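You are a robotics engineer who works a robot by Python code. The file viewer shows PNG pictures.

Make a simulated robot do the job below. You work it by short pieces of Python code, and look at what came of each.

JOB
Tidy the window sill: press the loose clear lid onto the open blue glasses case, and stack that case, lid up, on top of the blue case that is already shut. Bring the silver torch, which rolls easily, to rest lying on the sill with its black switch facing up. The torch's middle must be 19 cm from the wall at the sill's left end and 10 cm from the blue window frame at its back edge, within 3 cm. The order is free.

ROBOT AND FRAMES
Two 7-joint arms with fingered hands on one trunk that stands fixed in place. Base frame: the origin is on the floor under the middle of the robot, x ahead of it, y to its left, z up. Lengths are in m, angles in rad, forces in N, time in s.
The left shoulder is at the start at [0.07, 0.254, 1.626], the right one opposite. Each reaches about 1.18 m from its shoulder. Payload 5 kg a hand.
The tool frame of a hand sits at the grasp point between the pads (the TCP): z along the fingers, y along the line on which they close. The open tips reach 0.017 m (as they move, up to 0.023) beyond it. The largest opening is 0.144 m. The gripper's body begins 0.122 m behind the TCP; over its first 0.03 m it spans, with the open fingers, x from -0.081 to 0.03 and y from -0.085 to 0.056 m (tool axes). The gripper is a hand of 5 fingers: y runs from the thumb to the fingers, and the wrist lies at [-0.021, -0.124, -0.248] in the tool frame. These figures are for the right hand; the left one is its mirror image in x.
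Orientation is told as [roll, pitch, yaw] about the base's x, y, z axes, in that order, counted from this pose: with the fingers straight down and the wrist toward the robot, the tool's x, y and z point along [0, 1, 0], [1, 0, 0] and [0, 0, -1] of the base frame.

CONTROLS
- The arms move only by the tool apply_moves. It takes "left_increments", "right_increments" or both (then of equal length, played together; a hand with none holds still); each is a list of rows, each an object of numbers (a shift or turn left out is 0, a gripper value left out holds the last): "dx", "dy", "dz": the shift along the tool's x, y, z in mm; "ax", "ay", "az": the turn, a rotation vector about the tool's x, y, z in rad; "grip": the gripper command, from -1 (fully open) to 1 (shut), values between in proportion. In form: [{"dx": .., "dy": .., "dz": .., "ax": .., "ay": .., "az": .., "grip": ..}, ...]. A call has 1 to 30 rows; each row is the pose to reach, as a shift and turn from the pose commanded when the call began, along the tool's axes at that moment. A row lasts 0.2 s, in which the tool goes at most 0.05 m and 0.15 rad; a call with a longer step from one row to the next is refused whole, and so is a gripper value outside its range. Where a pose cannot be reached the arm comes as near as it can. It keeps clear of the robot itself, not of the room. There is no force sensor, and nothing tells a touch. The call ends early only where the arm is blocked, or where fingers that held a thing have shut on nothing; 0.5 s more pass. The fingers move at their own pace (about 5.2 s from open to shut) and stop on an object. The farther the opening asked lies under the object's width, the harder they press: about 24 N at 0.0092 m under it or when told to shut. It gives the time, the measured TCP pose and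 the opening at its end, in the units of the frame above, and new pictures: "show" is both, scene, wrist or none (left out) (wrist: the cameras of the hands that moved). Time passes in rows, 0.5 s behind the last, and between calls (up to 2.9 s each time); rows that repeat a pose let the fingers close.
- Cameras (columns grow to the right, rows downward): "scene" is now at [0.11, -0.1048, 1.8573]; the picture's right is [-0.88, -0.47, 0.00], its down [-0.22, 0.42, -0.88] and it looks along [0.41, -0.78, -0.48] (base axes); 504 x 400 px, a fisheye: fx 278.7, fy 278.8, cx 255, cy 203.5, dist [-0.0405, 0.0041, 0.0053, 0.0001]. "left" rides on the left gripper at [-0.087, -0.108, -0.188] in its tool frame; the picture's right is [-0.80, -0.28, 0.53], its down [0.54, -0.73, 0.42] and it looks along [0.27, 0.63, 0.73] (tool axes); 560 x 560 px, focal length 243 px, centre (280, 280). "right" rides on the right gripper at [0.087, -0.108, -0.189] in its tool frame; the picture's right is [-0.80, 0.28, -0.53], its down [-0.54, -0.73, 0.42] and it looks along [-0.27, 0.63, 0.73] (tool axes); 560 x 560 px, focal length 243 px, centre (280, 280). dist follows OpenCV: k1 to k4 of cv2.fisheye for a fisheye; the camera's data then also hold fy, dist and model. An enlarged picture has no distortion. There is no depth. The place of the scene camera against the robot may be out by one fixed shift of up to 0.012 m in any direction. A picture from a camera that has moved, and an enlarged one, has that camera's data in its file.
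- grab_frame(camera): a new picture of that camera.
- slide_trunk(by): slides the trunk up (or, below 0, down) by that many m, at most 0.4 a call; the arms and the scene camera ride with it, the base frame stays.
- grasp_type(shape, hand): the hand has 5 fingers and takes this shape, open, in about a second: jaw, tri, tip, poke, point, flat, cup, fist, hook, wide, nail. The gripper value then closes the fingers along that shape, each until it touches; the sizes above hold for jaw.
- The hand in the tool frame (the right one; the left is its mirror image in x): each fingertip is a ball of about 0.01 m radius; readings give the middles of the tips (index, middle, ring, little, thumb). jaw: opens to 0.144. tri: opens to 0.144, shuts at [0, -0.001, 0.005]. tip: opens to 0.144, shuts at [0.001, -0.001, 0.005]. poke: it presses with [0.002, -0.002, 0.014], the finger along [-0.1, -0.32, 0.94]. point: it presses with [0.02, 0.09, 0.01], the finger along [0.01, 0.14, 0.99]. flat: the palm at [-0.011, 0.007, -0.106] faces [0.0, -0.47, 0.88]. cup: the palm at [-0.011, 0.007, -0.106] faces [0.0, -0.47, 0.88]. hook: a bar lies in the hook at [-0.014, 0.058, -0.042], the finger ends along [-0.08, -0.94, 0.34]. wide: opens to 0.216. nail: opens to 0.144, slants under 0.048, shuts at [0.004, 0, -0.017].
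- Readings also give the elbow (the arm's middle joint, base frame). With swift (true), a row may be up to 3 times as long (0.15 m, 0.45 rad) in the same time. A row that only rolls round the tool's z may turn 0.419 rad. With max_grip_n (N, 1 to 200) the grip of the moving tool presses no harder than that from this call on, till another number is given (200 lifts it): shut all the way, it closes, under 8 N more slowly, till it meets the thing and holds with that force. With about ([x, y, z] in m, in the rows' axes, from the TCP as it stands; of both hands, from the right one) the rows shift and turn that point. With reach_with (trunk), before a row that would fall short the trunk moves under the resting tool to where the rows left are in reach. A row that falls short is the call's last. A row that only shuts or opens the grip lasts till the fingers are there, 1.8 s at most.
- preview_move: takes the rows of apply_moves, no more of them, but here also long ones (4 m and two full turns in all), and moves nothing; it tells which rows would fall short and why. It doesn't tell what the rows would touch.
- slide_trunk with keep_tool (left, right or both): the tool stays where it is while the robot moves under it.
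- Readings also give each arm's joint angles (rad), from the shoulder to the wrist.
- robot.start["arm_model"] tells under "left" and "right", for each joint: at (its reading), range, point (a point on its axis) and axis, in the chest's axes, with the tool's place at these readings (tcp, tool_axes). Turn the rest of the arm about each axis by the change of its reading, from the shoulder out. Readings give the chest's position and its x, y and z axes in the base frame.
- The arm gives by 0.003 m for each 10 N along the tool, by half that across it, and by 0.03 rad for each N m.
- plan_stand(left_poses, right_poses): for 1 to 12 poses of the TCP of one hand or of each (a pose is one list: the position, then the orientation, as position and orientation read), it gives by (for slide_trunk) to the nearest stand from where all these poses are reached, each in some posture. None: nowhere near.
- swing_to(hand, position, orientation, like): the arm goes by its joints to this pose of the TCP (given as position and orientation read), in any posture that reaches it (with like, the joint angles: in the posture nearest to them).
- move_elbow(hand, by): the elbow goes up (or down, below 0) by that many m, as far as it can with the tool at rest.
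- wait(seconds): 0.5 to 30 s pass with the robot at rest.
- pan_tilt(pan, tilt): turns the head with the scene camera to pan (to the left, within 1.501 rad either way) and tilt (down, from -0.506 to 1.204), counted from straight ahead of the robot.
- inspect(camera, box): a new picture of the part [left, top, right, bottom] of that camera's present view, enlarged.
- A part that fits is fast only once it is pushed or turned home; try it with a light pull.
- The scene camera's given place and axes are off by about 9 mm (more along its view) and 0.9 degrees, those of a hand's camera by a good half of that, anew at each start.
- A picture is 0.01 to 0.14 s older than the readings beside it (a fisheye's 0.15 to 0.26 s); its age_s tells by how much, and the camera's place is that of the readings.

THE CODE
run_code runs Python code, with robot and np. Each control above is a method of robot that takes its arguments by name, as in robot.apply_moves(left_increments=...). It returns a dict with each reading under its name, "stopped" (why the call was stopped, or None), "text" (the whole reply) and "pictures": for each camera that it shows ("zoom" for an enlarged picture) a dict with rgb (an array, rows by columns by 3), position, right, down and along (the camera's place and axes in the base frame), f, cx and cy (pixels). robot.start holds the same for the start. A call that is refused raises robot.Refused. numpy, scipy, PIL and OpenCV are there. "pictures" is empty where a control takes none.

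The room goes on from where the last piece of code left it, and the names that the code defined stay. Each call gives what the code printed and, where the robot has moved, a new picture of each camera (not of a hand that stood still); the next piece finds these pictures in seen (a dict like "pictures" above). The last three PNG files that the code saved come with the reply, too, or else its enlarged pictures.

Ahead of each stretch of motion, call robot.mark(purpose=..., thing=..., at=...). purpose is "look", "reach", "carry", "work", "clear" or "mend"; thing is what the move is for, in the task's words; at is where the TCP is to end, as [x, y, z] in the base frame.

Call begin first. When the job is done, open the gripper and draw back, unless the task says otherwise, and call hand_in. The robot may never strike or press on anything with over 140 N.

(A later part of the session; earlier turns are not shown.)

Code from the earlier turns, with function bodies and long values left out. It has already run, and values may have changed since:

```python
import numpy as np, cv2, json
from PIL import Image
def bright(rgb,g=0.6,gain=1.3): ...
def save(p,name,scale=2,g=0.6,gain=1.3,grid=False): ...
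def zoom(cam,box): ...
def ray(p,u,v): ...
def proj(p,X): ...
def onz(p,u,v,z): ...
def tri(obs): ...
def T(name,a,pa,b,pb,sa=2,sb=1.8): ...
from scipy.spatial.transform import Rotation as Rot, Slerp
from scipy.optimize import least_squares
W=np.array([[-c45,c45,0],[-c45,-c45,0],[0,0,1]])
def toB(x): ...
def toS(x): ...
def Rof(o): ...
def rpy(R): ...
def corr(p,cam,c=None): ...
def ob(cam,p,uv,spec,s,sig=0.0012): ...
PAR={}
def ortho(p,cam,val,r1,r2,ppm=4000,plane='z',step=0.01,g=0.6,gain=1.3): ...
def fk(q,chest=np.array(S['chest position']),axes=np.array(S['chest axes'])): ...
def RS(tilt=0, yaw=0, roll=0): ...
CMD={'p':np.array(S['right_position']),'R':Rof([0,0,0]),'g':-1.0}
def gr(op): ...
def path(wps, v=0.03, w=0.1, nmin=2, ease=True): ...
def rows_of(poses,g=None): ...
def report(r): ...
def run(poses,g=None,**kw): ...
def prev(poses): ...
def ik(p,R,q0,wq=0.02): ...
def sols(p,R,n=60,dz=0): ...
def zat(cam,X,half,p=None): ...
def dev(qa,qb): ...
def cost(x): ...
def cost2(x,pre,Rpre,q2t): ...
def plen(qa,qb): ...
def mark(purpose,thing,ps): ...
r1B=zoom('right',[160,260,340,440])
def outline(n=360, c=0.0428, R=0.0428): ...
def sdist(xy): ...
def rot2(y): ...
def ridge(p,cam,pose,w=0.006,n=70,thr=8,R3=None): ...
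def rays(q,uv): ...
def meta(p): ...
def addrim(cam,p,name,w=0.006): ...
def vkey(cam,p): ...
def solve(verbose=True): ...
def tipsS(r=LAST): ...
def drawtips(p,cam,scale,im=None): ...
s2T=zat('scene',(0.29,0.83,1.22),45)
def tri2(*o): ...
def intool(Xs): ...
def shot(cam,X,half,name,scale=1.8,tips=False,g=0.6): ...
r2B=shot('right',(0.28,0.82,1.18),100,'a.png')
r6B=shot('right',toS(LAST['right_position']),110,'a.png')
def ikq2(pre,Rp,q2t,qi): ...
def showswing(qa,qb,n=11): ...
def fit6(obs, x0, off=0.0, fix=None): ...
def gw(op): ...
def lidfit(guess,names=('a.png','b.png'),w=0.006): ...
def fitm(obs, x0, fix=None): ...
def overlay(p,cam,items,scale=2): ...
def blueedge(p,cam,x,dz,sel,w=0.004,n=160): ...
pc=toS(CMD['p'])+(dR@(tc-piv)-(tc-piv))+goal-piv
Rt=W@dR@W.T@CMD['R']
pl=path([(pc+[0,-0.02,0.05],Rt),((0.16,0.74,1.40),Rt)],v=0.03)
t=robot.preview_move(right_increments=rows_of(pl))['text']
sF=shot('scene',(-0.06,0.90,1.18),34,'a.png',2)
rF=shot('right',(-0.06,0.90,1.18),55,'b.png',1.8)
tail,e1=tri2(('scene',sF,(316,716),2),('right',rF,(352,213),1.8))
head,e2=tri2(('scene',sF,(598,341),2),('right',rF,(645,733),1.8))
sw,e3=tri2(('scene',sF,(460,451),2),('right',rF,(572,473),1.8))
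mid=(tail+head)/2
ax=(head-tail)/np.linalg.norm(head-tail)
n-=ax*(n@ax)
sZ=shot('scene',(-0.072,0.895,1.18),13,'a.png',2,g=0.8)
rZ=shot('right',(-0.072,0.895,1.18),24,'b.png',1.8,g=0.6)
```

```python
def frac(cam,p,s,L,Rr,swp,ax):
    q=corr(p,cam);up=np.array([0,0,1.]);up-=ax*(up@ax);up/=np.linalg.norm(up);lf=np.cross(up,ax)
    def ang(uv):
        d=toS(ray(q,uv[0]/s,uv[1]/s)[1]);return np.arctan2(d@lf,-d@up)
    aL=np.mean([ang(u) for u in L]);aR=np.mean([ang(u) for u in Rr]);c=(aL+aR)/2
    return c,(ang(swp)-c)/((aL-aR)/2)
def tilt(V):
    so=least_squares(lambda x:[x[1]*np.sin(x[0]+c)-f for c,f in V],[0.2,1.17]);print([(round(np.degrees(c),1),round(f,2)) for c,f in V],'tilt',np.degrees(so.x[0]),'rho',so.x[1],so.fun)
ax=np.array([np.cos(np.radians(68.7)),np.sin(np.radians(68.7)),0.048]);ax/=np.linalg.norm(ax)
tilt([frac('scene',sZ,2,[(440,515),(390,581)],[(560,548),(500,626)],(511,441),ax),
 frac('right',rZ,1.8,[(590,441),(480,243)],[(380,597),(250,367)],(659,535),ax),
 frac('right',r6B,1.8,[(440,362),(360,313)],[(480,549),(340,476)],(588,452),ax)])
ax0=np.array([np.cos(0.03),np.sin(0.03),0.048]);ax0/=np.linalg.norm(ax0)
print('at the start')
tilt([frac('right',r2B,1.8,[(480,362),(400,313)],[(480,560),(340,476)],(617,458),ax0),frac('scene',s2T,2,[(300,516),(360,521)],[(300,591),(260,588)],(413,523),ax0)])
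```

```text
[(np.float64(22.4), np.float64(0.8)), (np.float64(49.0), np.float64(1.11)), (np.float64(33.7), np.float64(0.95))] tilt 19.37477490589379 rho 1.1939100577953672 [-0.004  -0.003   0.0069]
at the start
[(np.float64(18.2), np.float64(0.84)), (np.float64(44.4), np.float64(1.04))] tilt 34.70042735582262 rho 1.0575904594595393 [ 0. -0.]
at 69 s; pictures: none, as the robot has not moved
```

```python
Rp=RS(0,68)
pl=path([((0.0,0.80,1.32),RS(0,76)),((-0.087,0.869,1.222),Rp)],v=0.03)
t=robot.preview_move(right_increments=rows_of(pl+[(toB((-0.087,0.869,1.20)),Rp)]))['text'];print(t)
assert 'every row' in t
mark('mend','silver torch',(-0.087,0.869,1.202))
r=robot.grasp_type(shape='poke',hand='right');report(r)
r=run(pl);print(tipsS())
rP=shot('right',(-0.08,0.875,1.185),70,'a.png',tips=True);sP=shot('scene',(-0.06,0.90,1.19),36,'b.png',2,tips=True)
Image.fromarray(np.hstack([ortho(rP,'right',1.174,(-0.14,0.0),(0.79,1.0)),ortho(sP,'scene',1.174,(-0.14,0.0),(0.79,1.0))])).save('c.png')
```

```text
every row is in reach
right fingertips at the last pose, as now bent (base frame): [[0.778, -0.497, 1.226], [0.788, -0.52, 1.225], [0.798, -0.54, 1.23], [0.803, -0.568, 1.258], [0.563, -0.598, 1.224]]
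t 70.8 stopped None | TCP(sill) [0.1607 0.7375 1.4002] err mm [ 0.7 -2.5  0.2] rot err deg(sill) [-0.   -0.08  0.02] open 0.0
 q [-0.408, 0.812, 1.126, 2.157, 1.585, -1.7, -0.895] elbow(sill) [0.4583 0.4098 1.3446] chest [0.0065, -0.0058, 1.6248]
 tips [[0.0026, 0.0046, 0.006], [-0.0135, -0.0051, -0.0591], [-0.0361, -0.0103, -0.0706], [-0.0548, -0.0137, -0.0808], [0.0157, -0.002, -0.0519]]
t 74.1 stopped None | TCP(sill) [-0.0863  0.8668  1.2234] err mm [ 0.7 -2.2  1.4] rot err deg(sill) [-0.03 -0.23  0.03] open 0.0
 q [0.141, 1.019, 0.012, 1.759, 1.203, -1.192, -0.255] elbow(sill) [0.3619 0.5605 1.3873] chest [0.0089, -0.0052, 1.6253]
 tips [[0.0036, 0.001, 0.0048], [-0.0129, -0.0053, -0.0674], [-0.0355, -0.0103, -0.0793], [-0.0537, -0.0129, -0.0882], [0.0091, -0.0042, -0.0581]]
[[-0.0886  0.8639  1.2186]
 [-0.0769  0.8769  1.2908]
 [-0.0638  0.896   1.3028]
 [-0.0546  0.9119  1.3117]
 [-0.0861  0.8569  1.2815]]
at 74 s; pictures: scene, right, a.png, b.png, c.png
```

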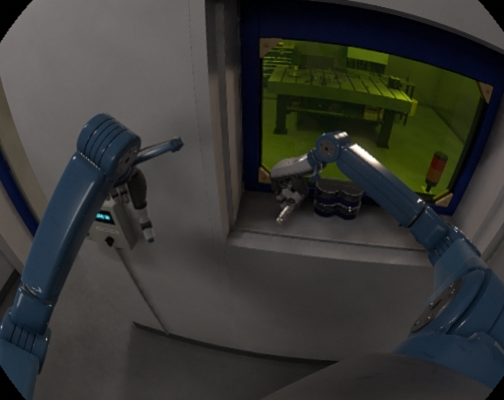

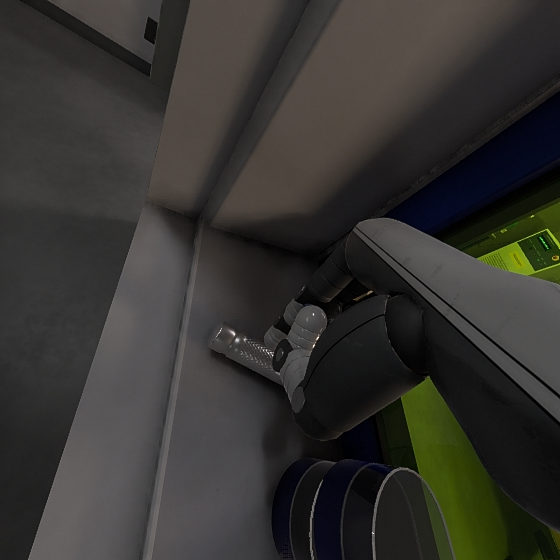

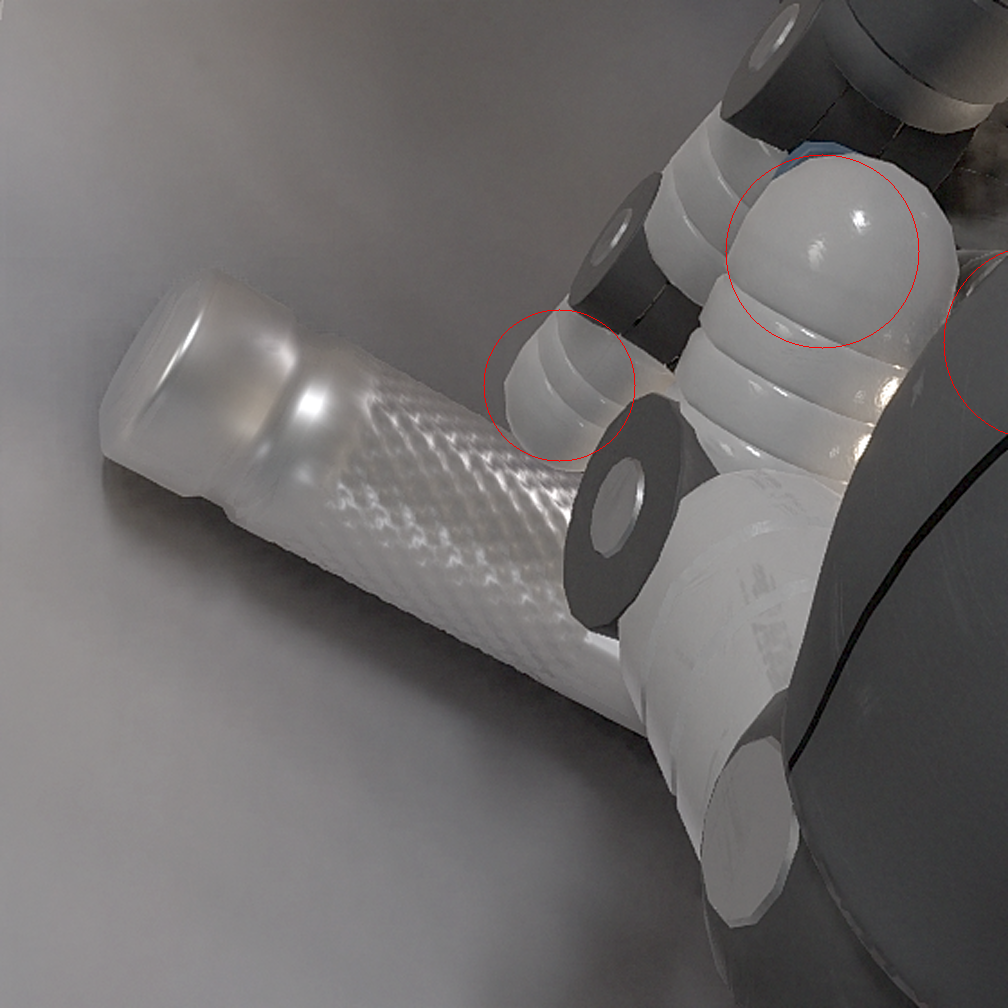

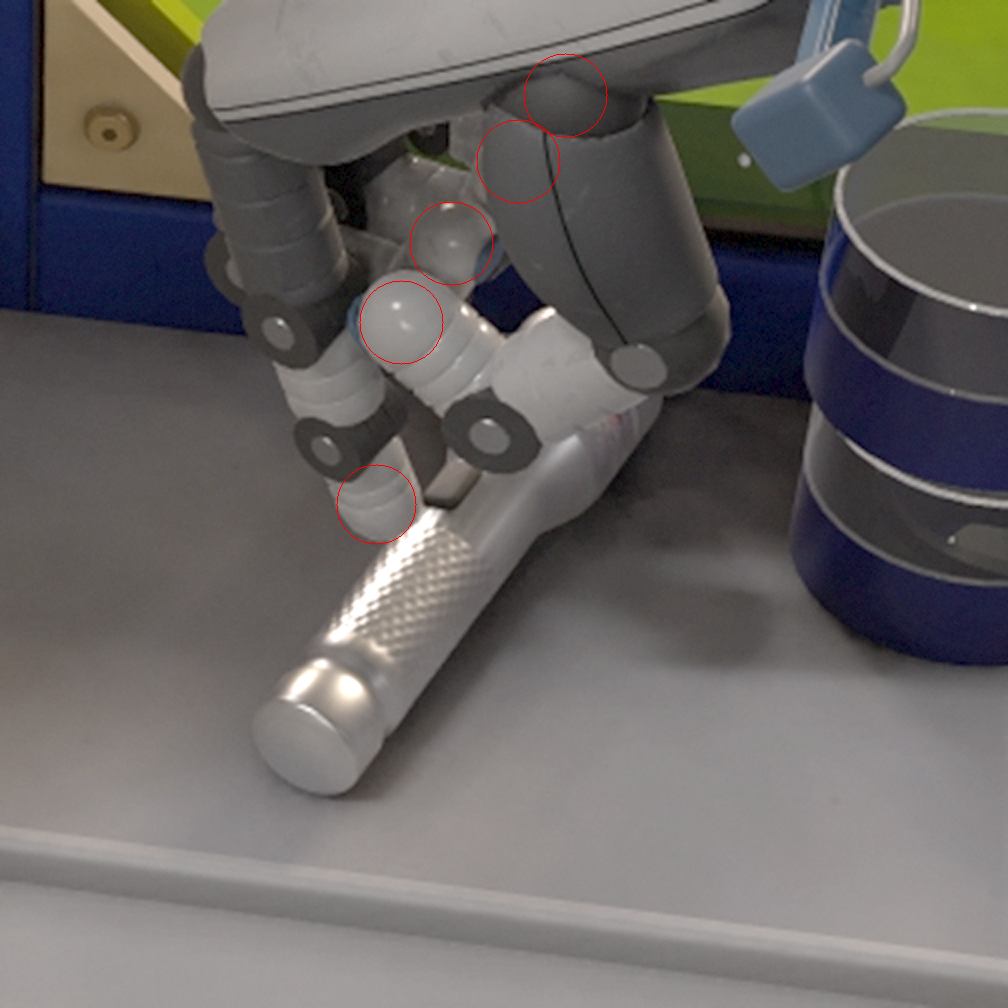

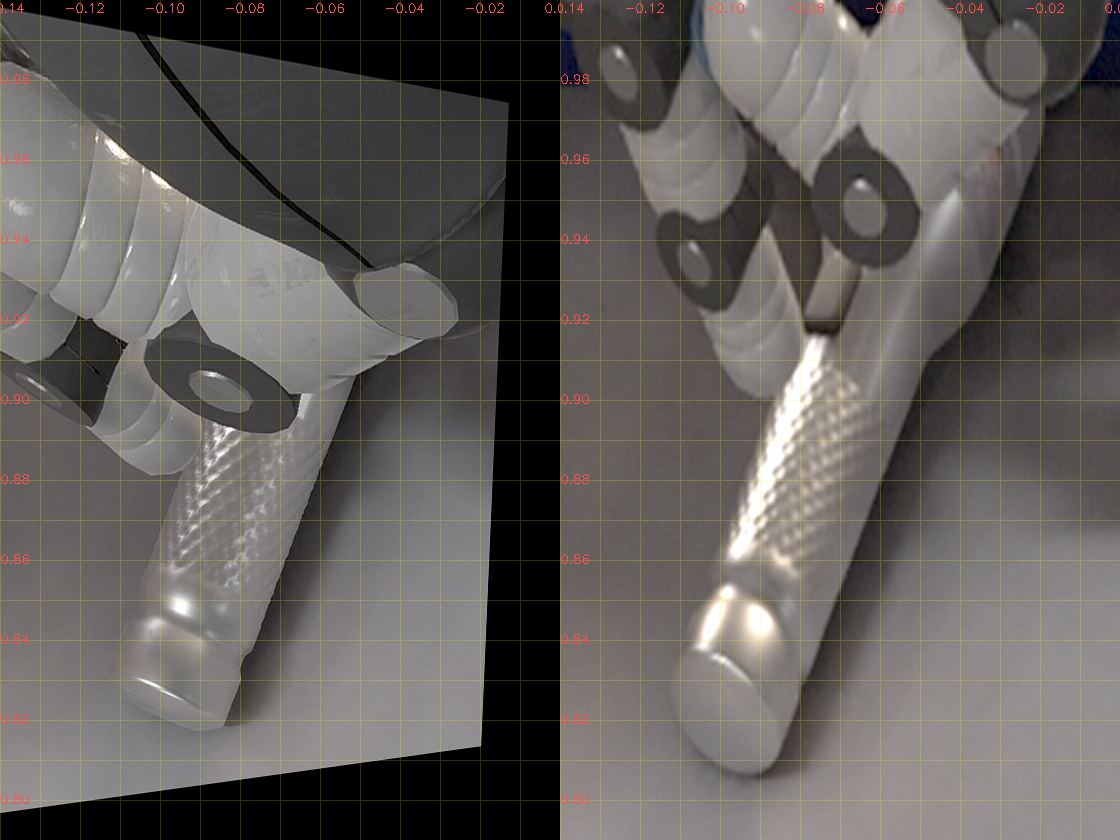

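```python
pc=toS(CMD['p']);u=np.array([0.932,-0.363,0]);p1=pc-[0,0,0.0222];p2=p1+u*0.0105
mark('mend','silver torch',p2)
pl=[(toB(pc-[0,0,d]),Rp) for d in (0.005,0.012,0.0175,0.0222)]+[(toB(p1+u*d),Rp) for d in (0.0008,0.003,0.0058,0.0085,0.0105)]
r=run(pl);print(tipsS())
rP=shot('right',(-0.08,0.875,1.185),70,'a.png');sP=shot('scene',(-0.06,0.90,1.19),36,'b.png',2,g=0.8)
Image.fromarray(np.hstack([ortho(rP,'right',1.174,(-0.14,0.0),(0.79,1.0)),ortho(sP,'scene',1.174,(-0.14,0.0),(0.79,1.0))])).save('c.png')
```

```text
t 76.3 stopped None | TCP(sill) [-0.0772  0.8611  1.2017] err mm [-0.  -4.1  1.9] rot err deg(sill) [ 0.05 -0.02 -0.02] open 0.0
 q [0.077, 1.014, 0.037, 1.765, 1.199, -1.15, -0.272] elbow(sill) [0.3705 0.5506 1.3827] chest [0.0087, -0.0051, 1.6253]
 tips [[0.0039, -0.0003, 0.0038], [-0.0129, -0.0053, -0.0674], [-0.0355, -0.0103, -0.0793], [-0.0537, -0.0129, -0.0882], [0.0091, -0.0042, -0.0581]]
[[-0.0784  0.8574  1.1979]
 [-0.0675  0.871   1.2691]
 [-0.0544  0.8901  1.281 ]
 [-0.0452  0.906   1.29  ]
 [-0.0768  0.851   1.2598]]
at 76 s; pictures: scene, right, a.png, b.png, c.png
```

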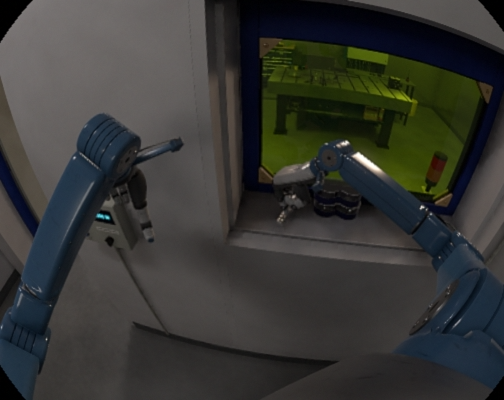

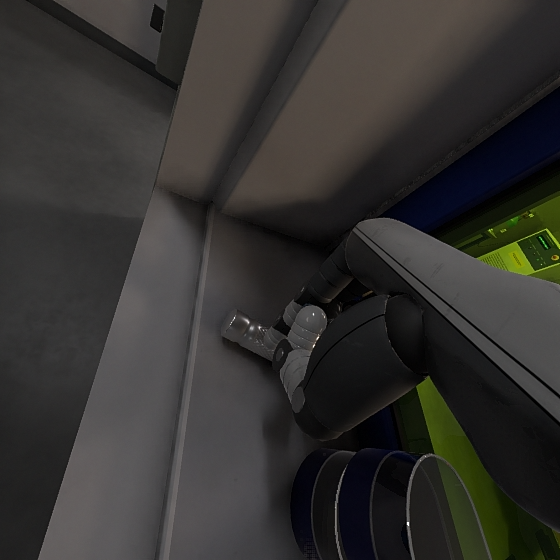

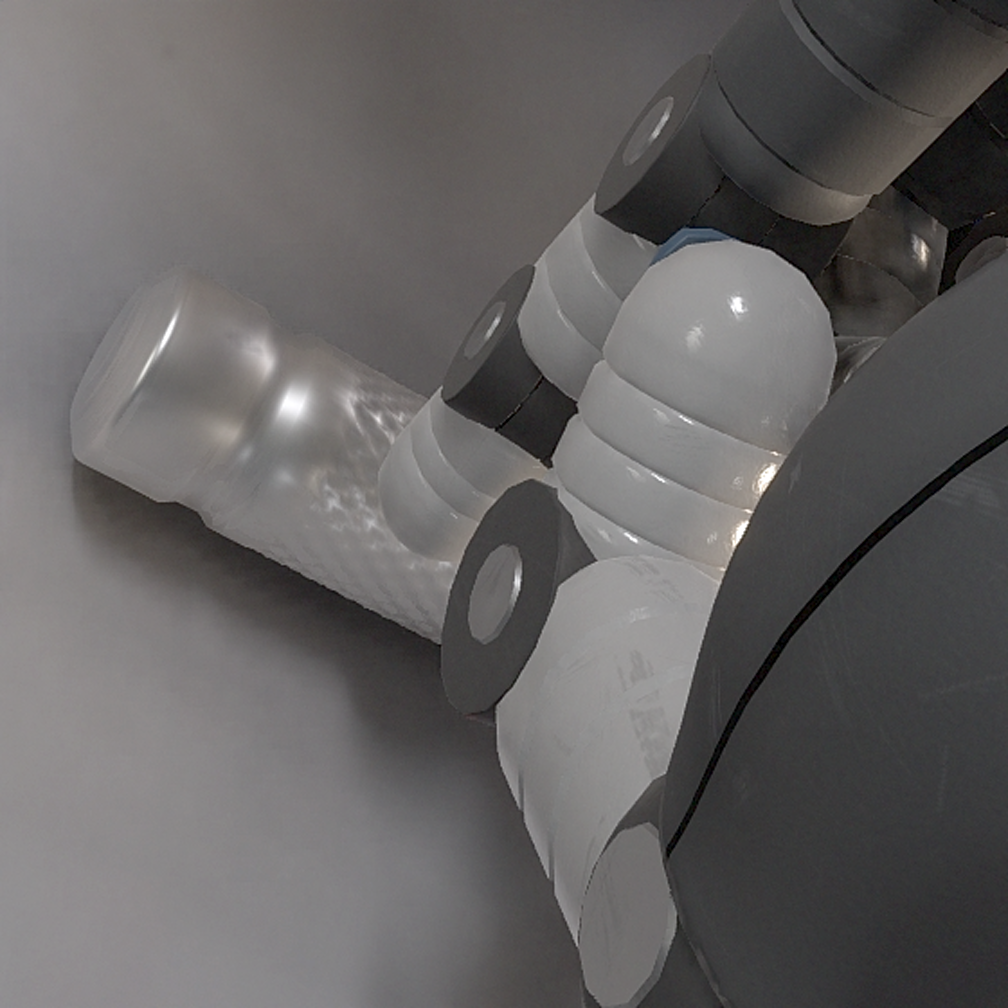

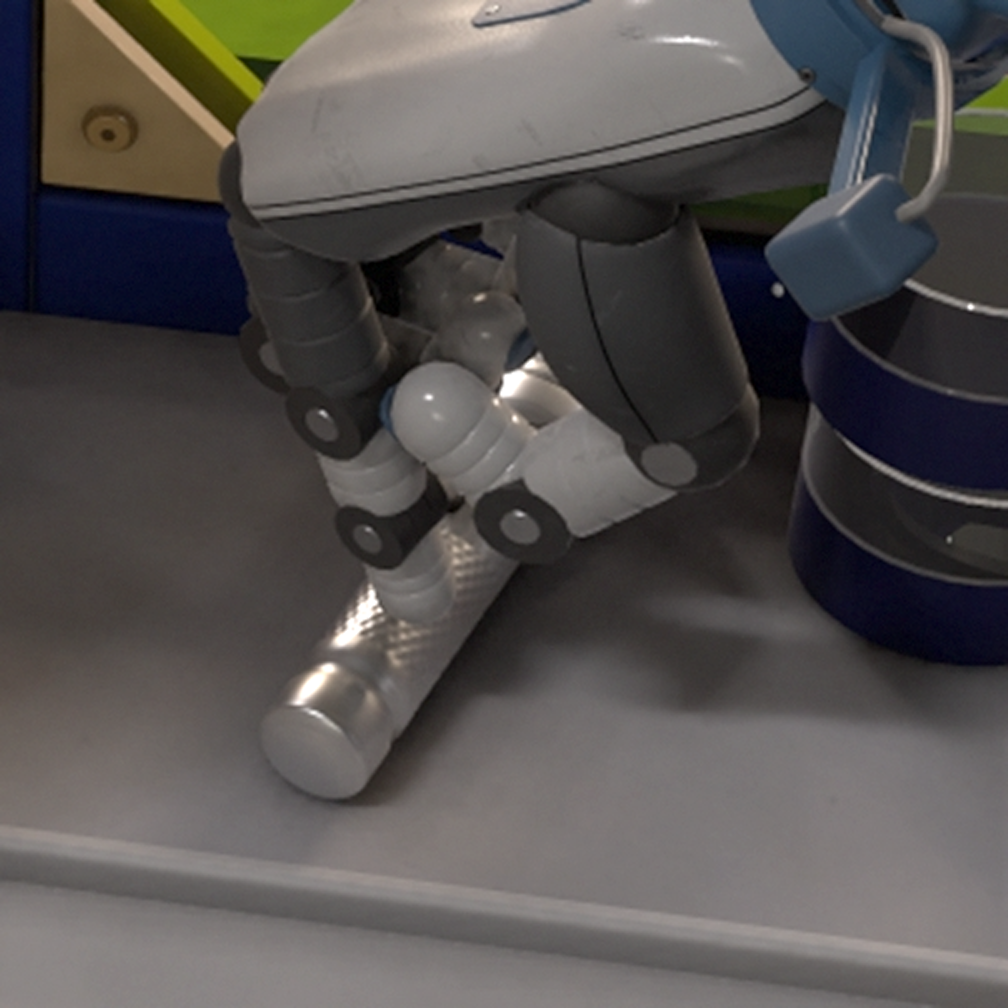

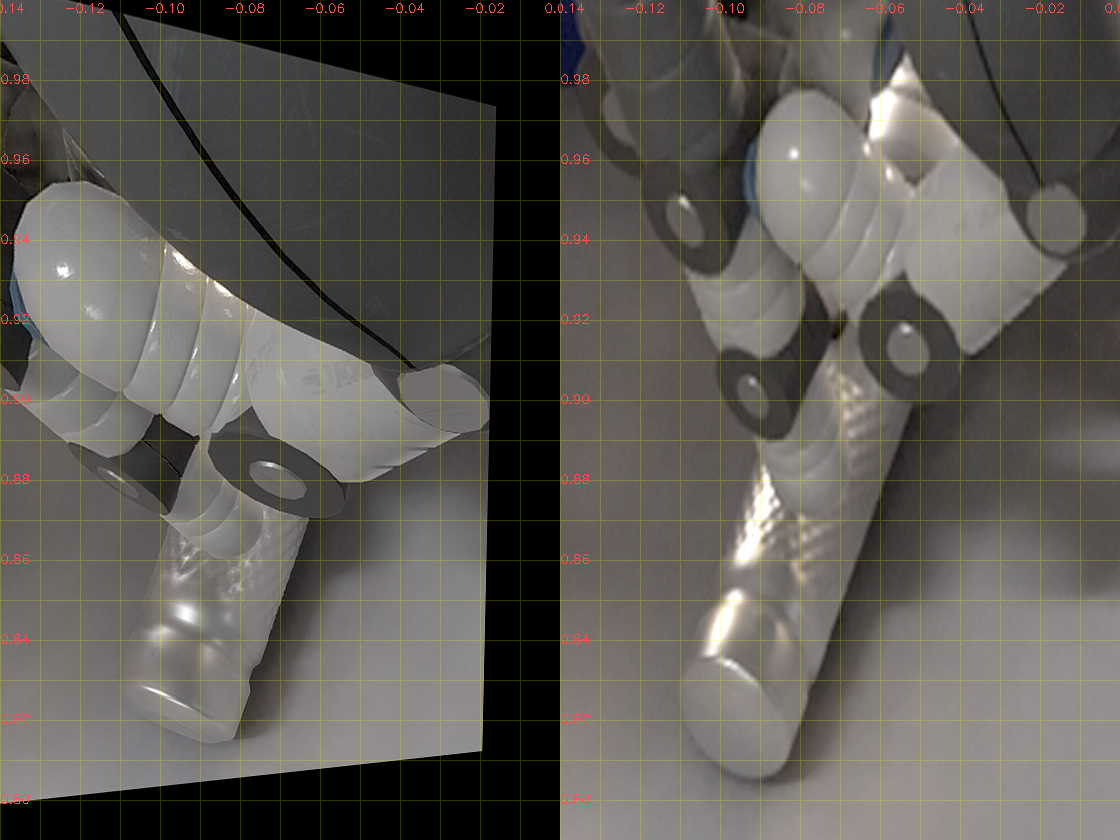

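```python
pc=toS(CMD['p']);p3=pc+u*0.005-[0,0,0.002]
mark('mend','silver torch',p3)
pl=[(toB(pc+u*d-[0,0,h]),Rp) for d,h in ((0.0006,0.001),(0.002,0.0015),(0.0037,0.0018),(0.005,0.002))]
r=run(pl);print(tipsS())
rP=shot('right',(-0.08,0.875,1.185),70,'a.png');sP=shot('scene',(-0.06,0.90,1.19),36,'b.png',2,g=0.8)
Image.fromarray(np.hstack([ortho(rP,'right',1.174,(-0.14,0.0),(0.79,1.0)),ortho(sP,'scene',1.174,(-0.14,0.0),(0.79,1.0))])).save('c.png')
```

```text
t 77.5 stopped None | TCP(sill) [-0.0711  0.86    1.2017] err mm [ 1.4 -3.4  3.9] rot err deg(sill) [-0.14  0.12  0.09] open 0.0
 q [0.061, 1.016, 0.051, 1.766, 1.21, -1.147, -0.281] elbow(sill) [0.3743 0.5469 1.3856] chest [0.0071, -0.0042, 1.625]
 tips [[0.0028, 0.0002, 0.0041], [-0.0129, -0.0053, -0.0674], [-0.0355, -0.0103, -0.0793], [-0.0537, -0.0129, -0.0882], [0.0091, -0.0042, -0.0581]]
[[-0.0724  0.8575  1.1976]
 [-0.0613  0.8701  1.2691]
 [-0.0482  0.8893  1.2809]
 [-0.0389  0.9052  1.2897]
 [-0.0705  0.8501  1.2598]]
at 78 s; pictures: scene, right, a.png, b.png, c.png
```

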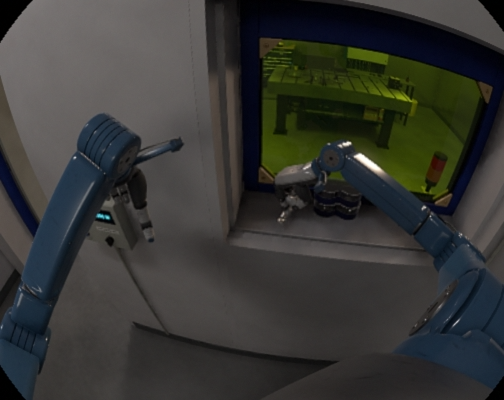

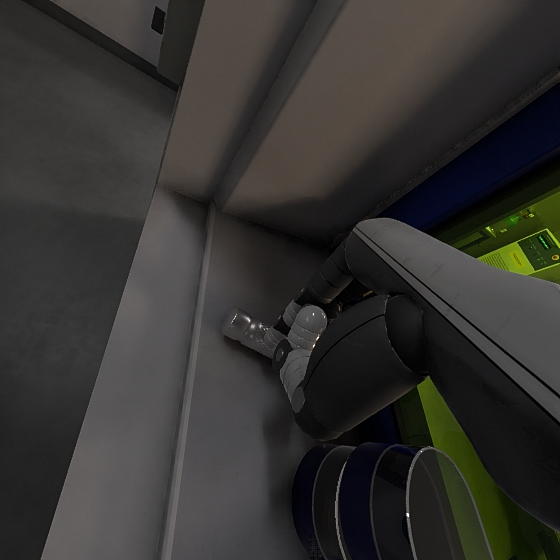

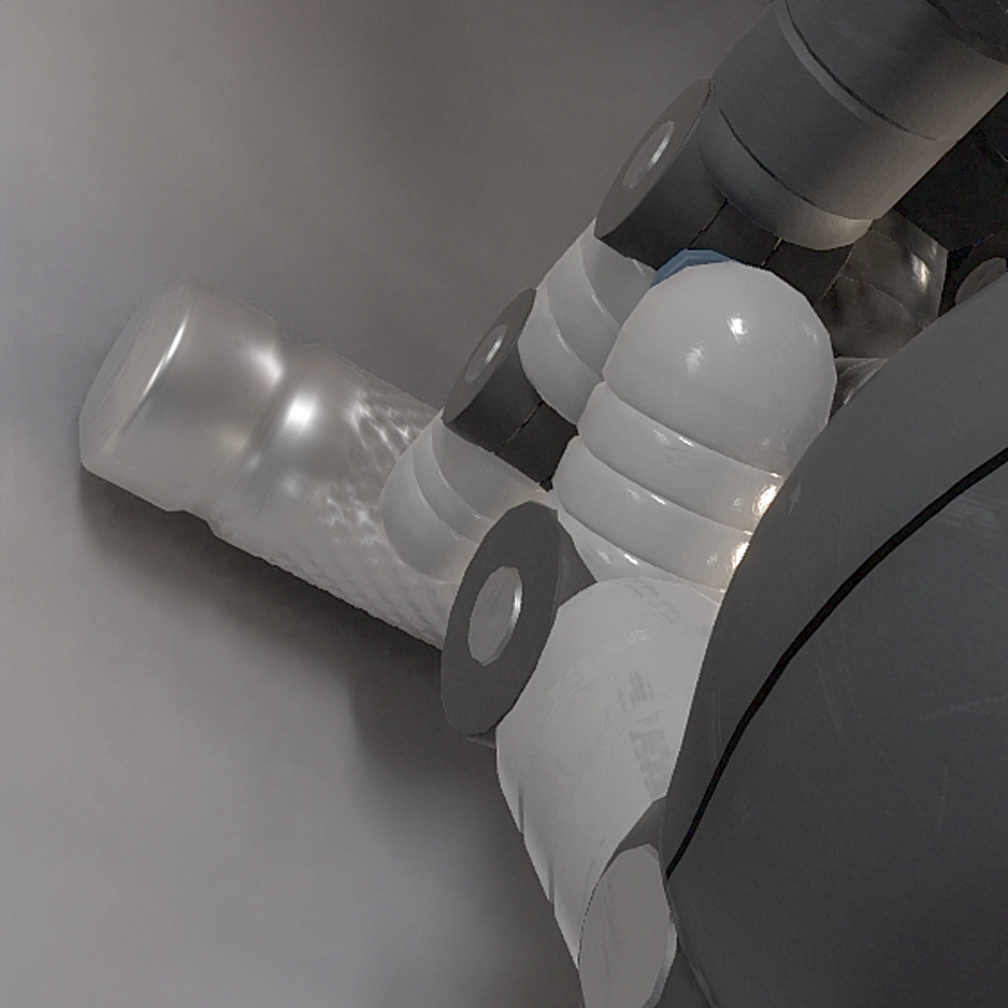

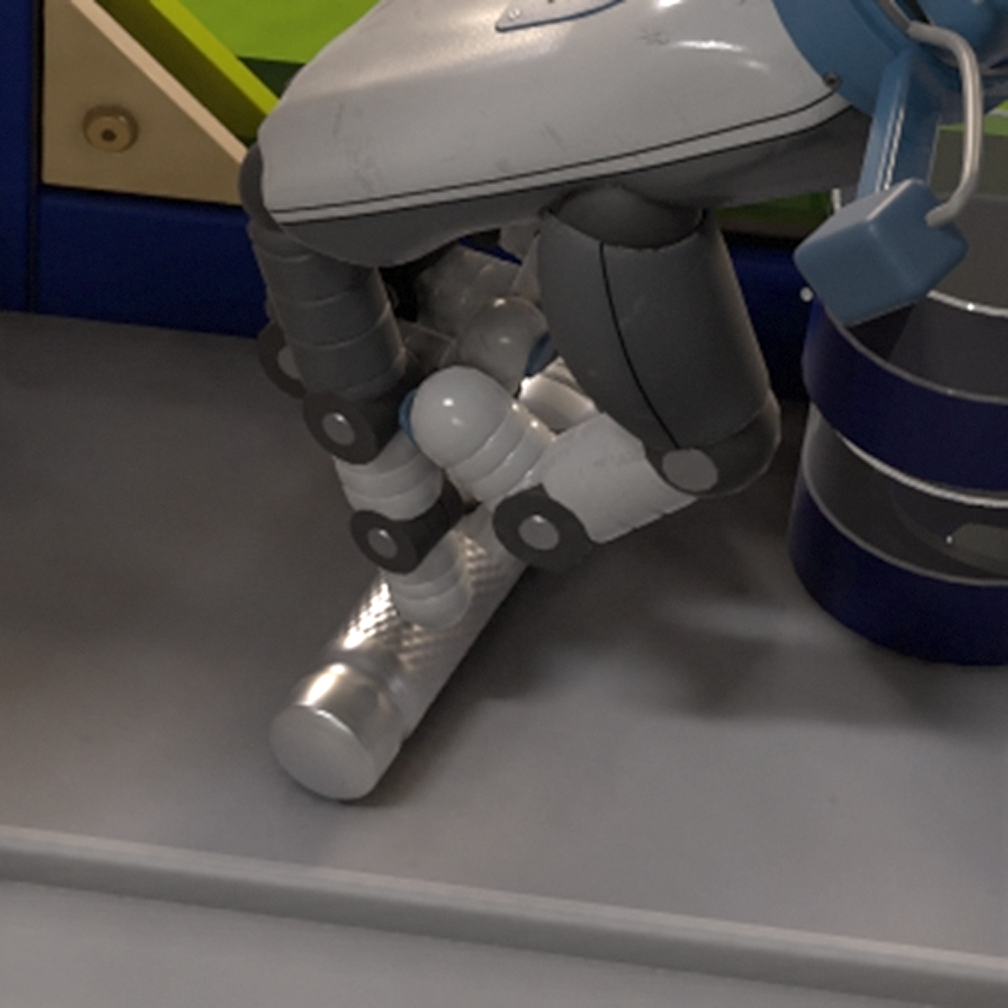

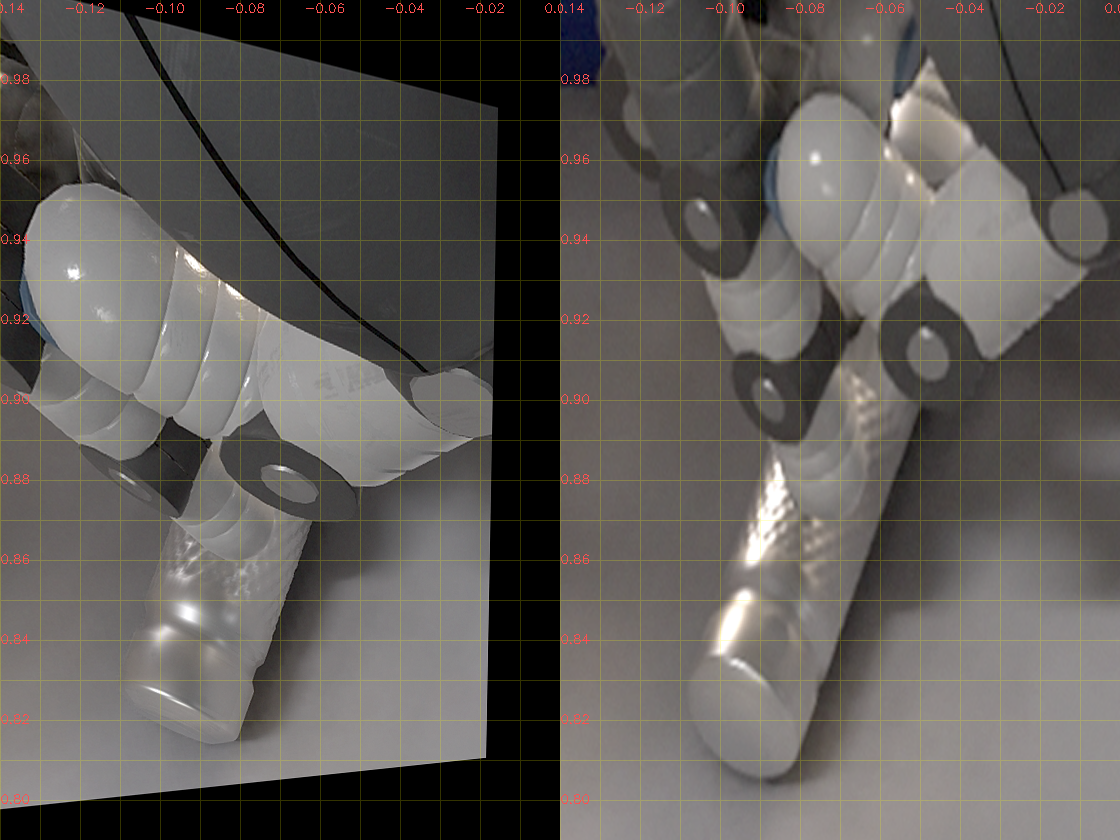

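```python
pc=toS(CMD['p']);pe=(0.03,0.72,1.39)
mark('clear','silver torch',pe)
pl=[(toB(pc+[0,0,h]),Rp) for h in (0.001,0.0022,0.0036,0.006,0.012)]
keep=CMD['p'];CMD['p']=pl[-1][0]
pl+=path([(pc+[0.002,-0.015,0.07],Rp),(pe,RS(5,75))],v=0.03);CMD['p']=keep
t=robot.preview_move(right_increments=rows_of(pl))['text'];print(t)
assert 'every row' in t
r=run(pl)
sF2=shot('scene',(-0.06,0.90,1.18),34,'a.png',2,g=0.8);rF2=shot('right',(-0.06,0.90,1.18),55,'b.png',1.8)
```

```text
every row is in reach
right fingertips at the last pose, as now bent (base frame): [[0.485, -0.526, 1.386], [0.483, -0.546, 1.458], [0.489, -0.569, 1.469], [0.495, -0.585, 1.478], [0.473, -0.526, 1.449]]
t 81.5 stopped None | TCP(sill) [0.031  0.7188 1.3922] err mm [ 1.  -1.2  2.2] rot err deg(sill) [ 0.21  0.11 -0.22] open 0.0
 q [-0.304, 0.935, 0.806, 2.217, 1.477, -1.527, -0.269] elbow(sill) [0.4421 0.4677 1.3735] chest [0.0067, -0.0051, 1.625]
 tips [[0.0035, 0.0002, 0.0039], [-0.0129, -0.0053, -0.0674], [-0.0355, -0.0103, -0.0793], [-0.0537, -0.0129, -0.0882], [0.0091, -0.0042, -0.0581]]
at 81 s; pictures: scene, right, a.png, b.png
```

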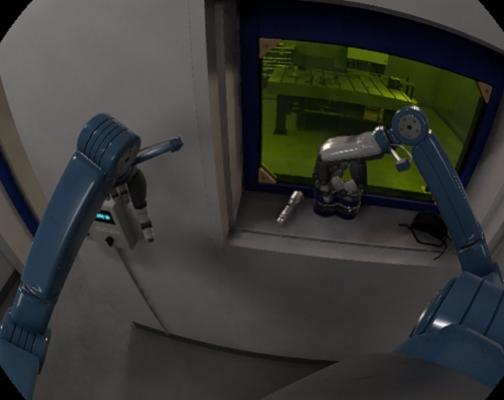

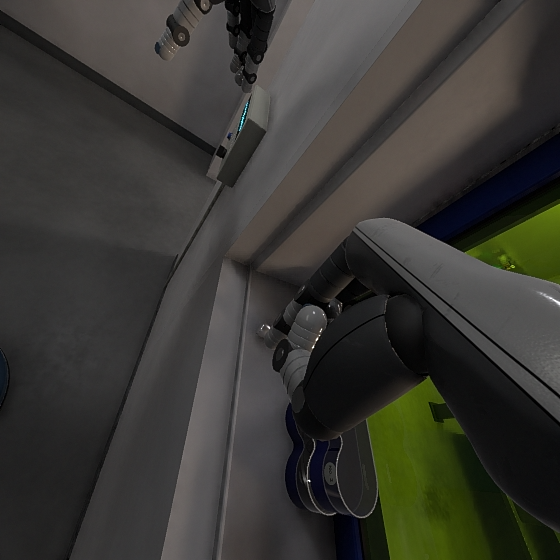

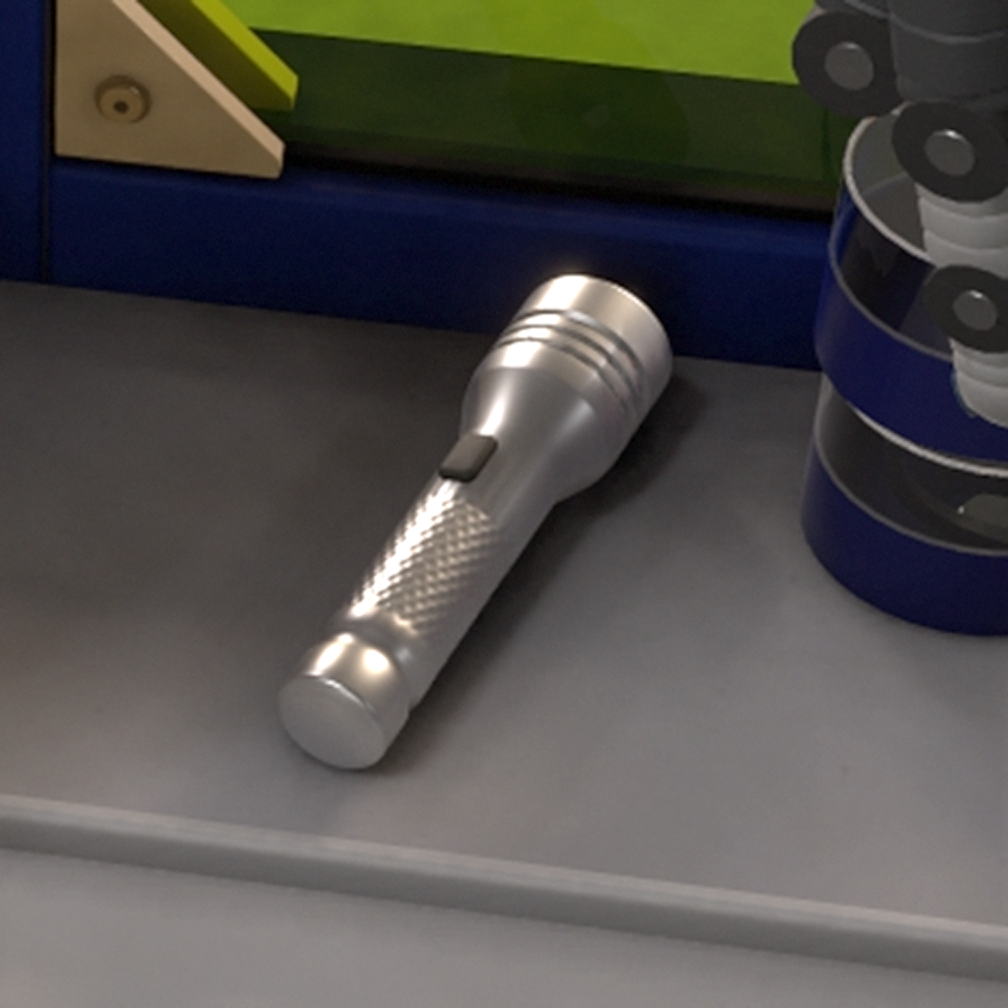

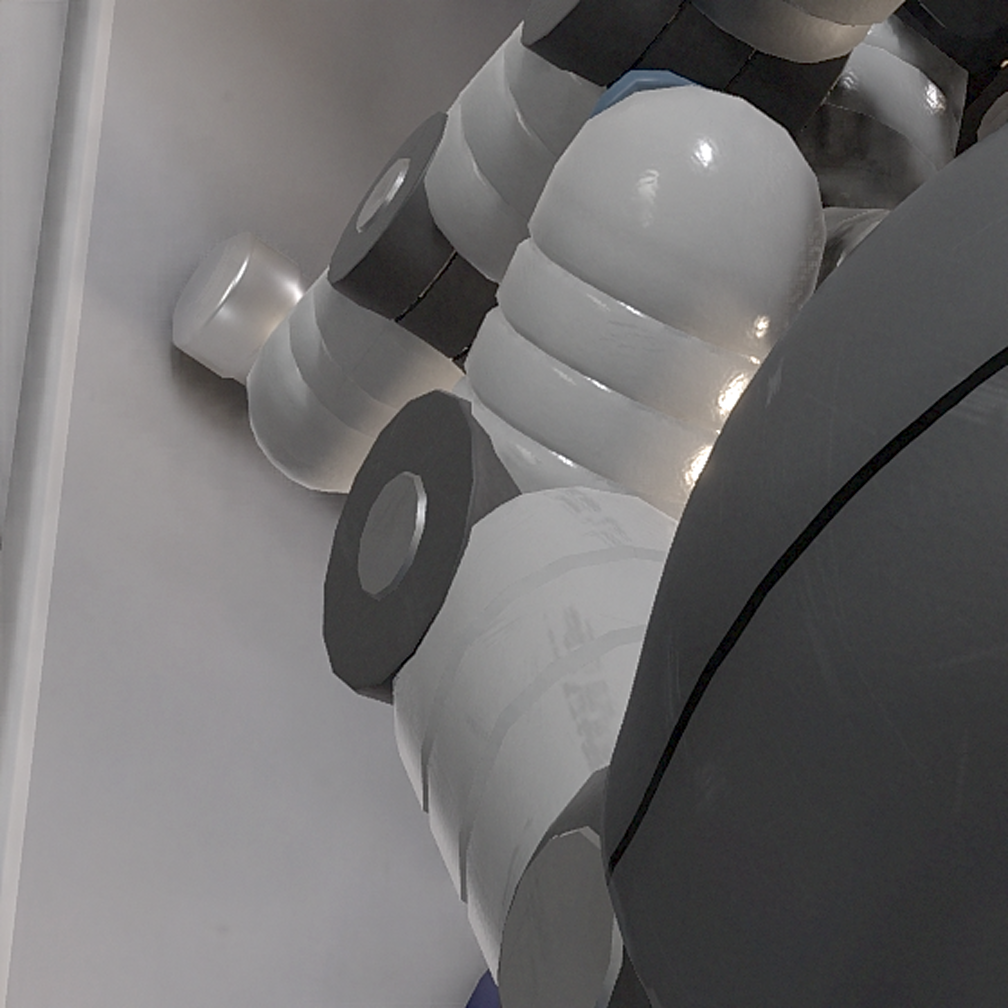

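```python
def unwrap(cam,p,c0,yaw,label):
    q=corr(p,cam);ax=np.array([np.cos(yaw),np.sin(yaw),0.052]);ax/=np.linalg.norm(ax);c0=np.array(c0)
    v=toS(q['position'])-c0;v-=ax*(v@ax);v/=np.linalg.norm(v);lf=np.cross(v,ax)
    up=np.array([0,0,1.]);up-=ax*(up@ax);up/=np.linalg.norm(up)
    s,t=np.meshgrid(np.arange(-0.03,0.02,0.0001),np.arange(0.024,-0.024,-0.0001))
    X=c0+s[...,None]*ax+t[...,None]*lf;uv=proj(q,toB(X.reshape(-1,3))).reshape(*s.shape,2).astype(np.float32)-0.5
    im=cv2.remap(bright(p['rgb'],0.7,1.5),uv[...,0],uv[...,1],cv2.INTER_CUBIC)
    cv2.putText(im,'%s view %.1f'%(label,np.degrees(np.arccos(v@up))),(5,470),0,.6,(255,255,0),1);return im
c0=(0.305,0.831,1.176);c1=(-0.061,0.918,1.176)
ims=[unwrap('right',r1B,c0,0.03,'start'),unwrap('right',r2B,c0,0.03,'start'),unwrap('scene',s2T,c0,0.03,'start'),
     unwrap('scene',sF2,c1,1.22,'now'),unwrap('right',r6B,c1,1.2,'placed'),unwrap('right',rZ,c1,1.2,'placed')]
Image.fromarray(np.vstack([np.hstack(ims[:3]),np.hstack(ims[3:])])).save('a.png');print(ims[0].shape)
```

```text
(480, 500, 3)
at 81 s; pictures: a.png
```

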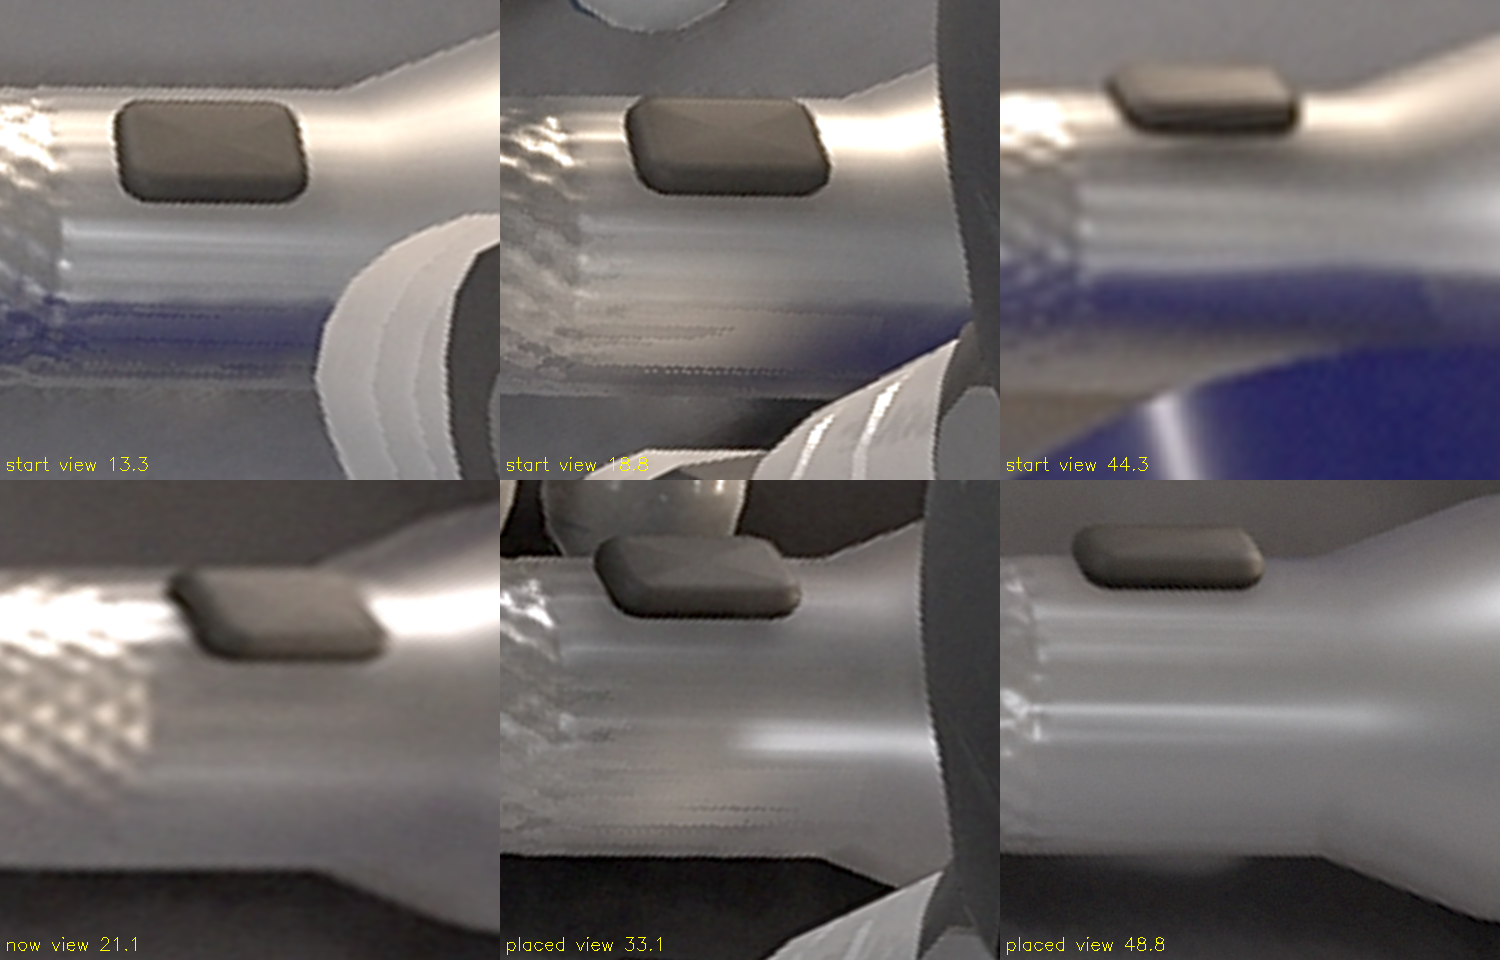

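```python
Ra=RS(-6,69.7);ball=np.array([0.0035,0.0002,0.004])
pa=np.array([-0.082,0.8714,0])-toS(Ra@ball)-[0.0007,-0.0028,0];pa[2]=1.1985
d=np.array([np.cos(np.radians(69.7)),np.sin(np.radians(69.7)),0]);pv=np.array([-0.0778,0.870,1.1552])-[0.0007,-0.0028,0.0035]
def rolled(deg):
    M=Rot.from_rotvec(d*np.radians(deg)).as_matrix();return toB(pv+M@(pa-pv)),W@M@W.T@Ra
pl=path([(pa+[0.004,-0.02,0.07],Ra),(pa+[0,0,0.008],Ra)],v=0.03)+[(toB(pa+[0,0,0.004]),Ra),(toB(pa),Ra)]
t=robot.preview_move(right_increments=rows_of(pl+[rolled(13)]))['text'];print(t)
assert 'every row' in t
mark('mend','silver torch',toS(rolled(13)[0]))
r=run(pl);print(tipsS())
s_a=zat('scene',(-0.06,0.90,1.19),36)
r=run([rolled(x) for x in (1,3.5,6.5,9.5,12,13)]);print(tipsS())
rP=shot('right',(-0.08,0.875,1.185),70,'a.png');sP=shot('scene',(-0.06,0.90,1.19),36,'b.png',2,g=0.8)
Image.fromarray(np.hstack([ortho(p,'scene',1.174,(-0.13,-0.01),(0.79,1.0)) for p in (sF2,s_a,sP)])).save('c.png')
```

```text
every row is in reach
right fingertips at the last pose, as now bent (base frame): [[0.666, -0.562, 1.196], [0.66, -0.583, 1.265], [0.664, -0.606, 1.277], [0.668, -0.623, 1.285], [0.652, -0.562, 1.257]]
t 84.7 stopped None | TCP(sill) [-0.0812  0.8743  1.201 ] err mm [ 0.4 -3.2  2.5] rot err deg(sill) [-0.07  0.13  0.1 ] open 0.0
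 q [0.255, 1.073, -0.166, 1.679, 1.239, -1.203, -0.272] elbow(sill) [0.3543 0.5802 1.4132] chest [0.0085, -0.0037, 1.6252]
 tips [[0.0028, -0.0004, 0.0042], [-0.0129, -0.0053, -0.0674], [-0.0355, -0.0103, -0.0793], [-0.0537, -0.0129, -0.0882], [0.0091, -0.0042, -0.0581]]
[[-0.0814  0.8714  1.1969]
 [-0.0783  0.8871  1.2686]
 [-0.067   0.9071  1.2809]
 [-0.0591  0.9236  1.29  ]
 [-0.086   0.8665  1.2592]]
t 86.4 stopped None | TCP(sill) [-0.0724  0.8709  1.2008] err mm [-0.7 -3.   2.5] rot err deg(sill) [0.11 0.13 0.33] open 0.0
 q [-0.033, 1.072, 0.073, 1.747, 1.347, -0.953, -0.389] elbow(sill) [0.4027 0.5397 1.4042] chest [0.0076, -0.0052, 1.625]
 tips [[0.0028, 0.0015, 0.0049], [-0.0129, -0.0053, -0.0674], [-0.0355, -0.0103, -0.0793], [-0.0537, -0.0129, -0.0882], [0.0091, -0.0042, -0.0581]]
[[-0.0753  0.869   1.1961]
 [-0.0552  0.8783  1.267 ]
 [-0.0414  0.8973  1.2782]
 [-0.0317  0.9131  1.2868]
 [-0.0648  0.8584  1.2579]]
at 87 s; pictures: scene, right, a.png, b.png, c.png
```

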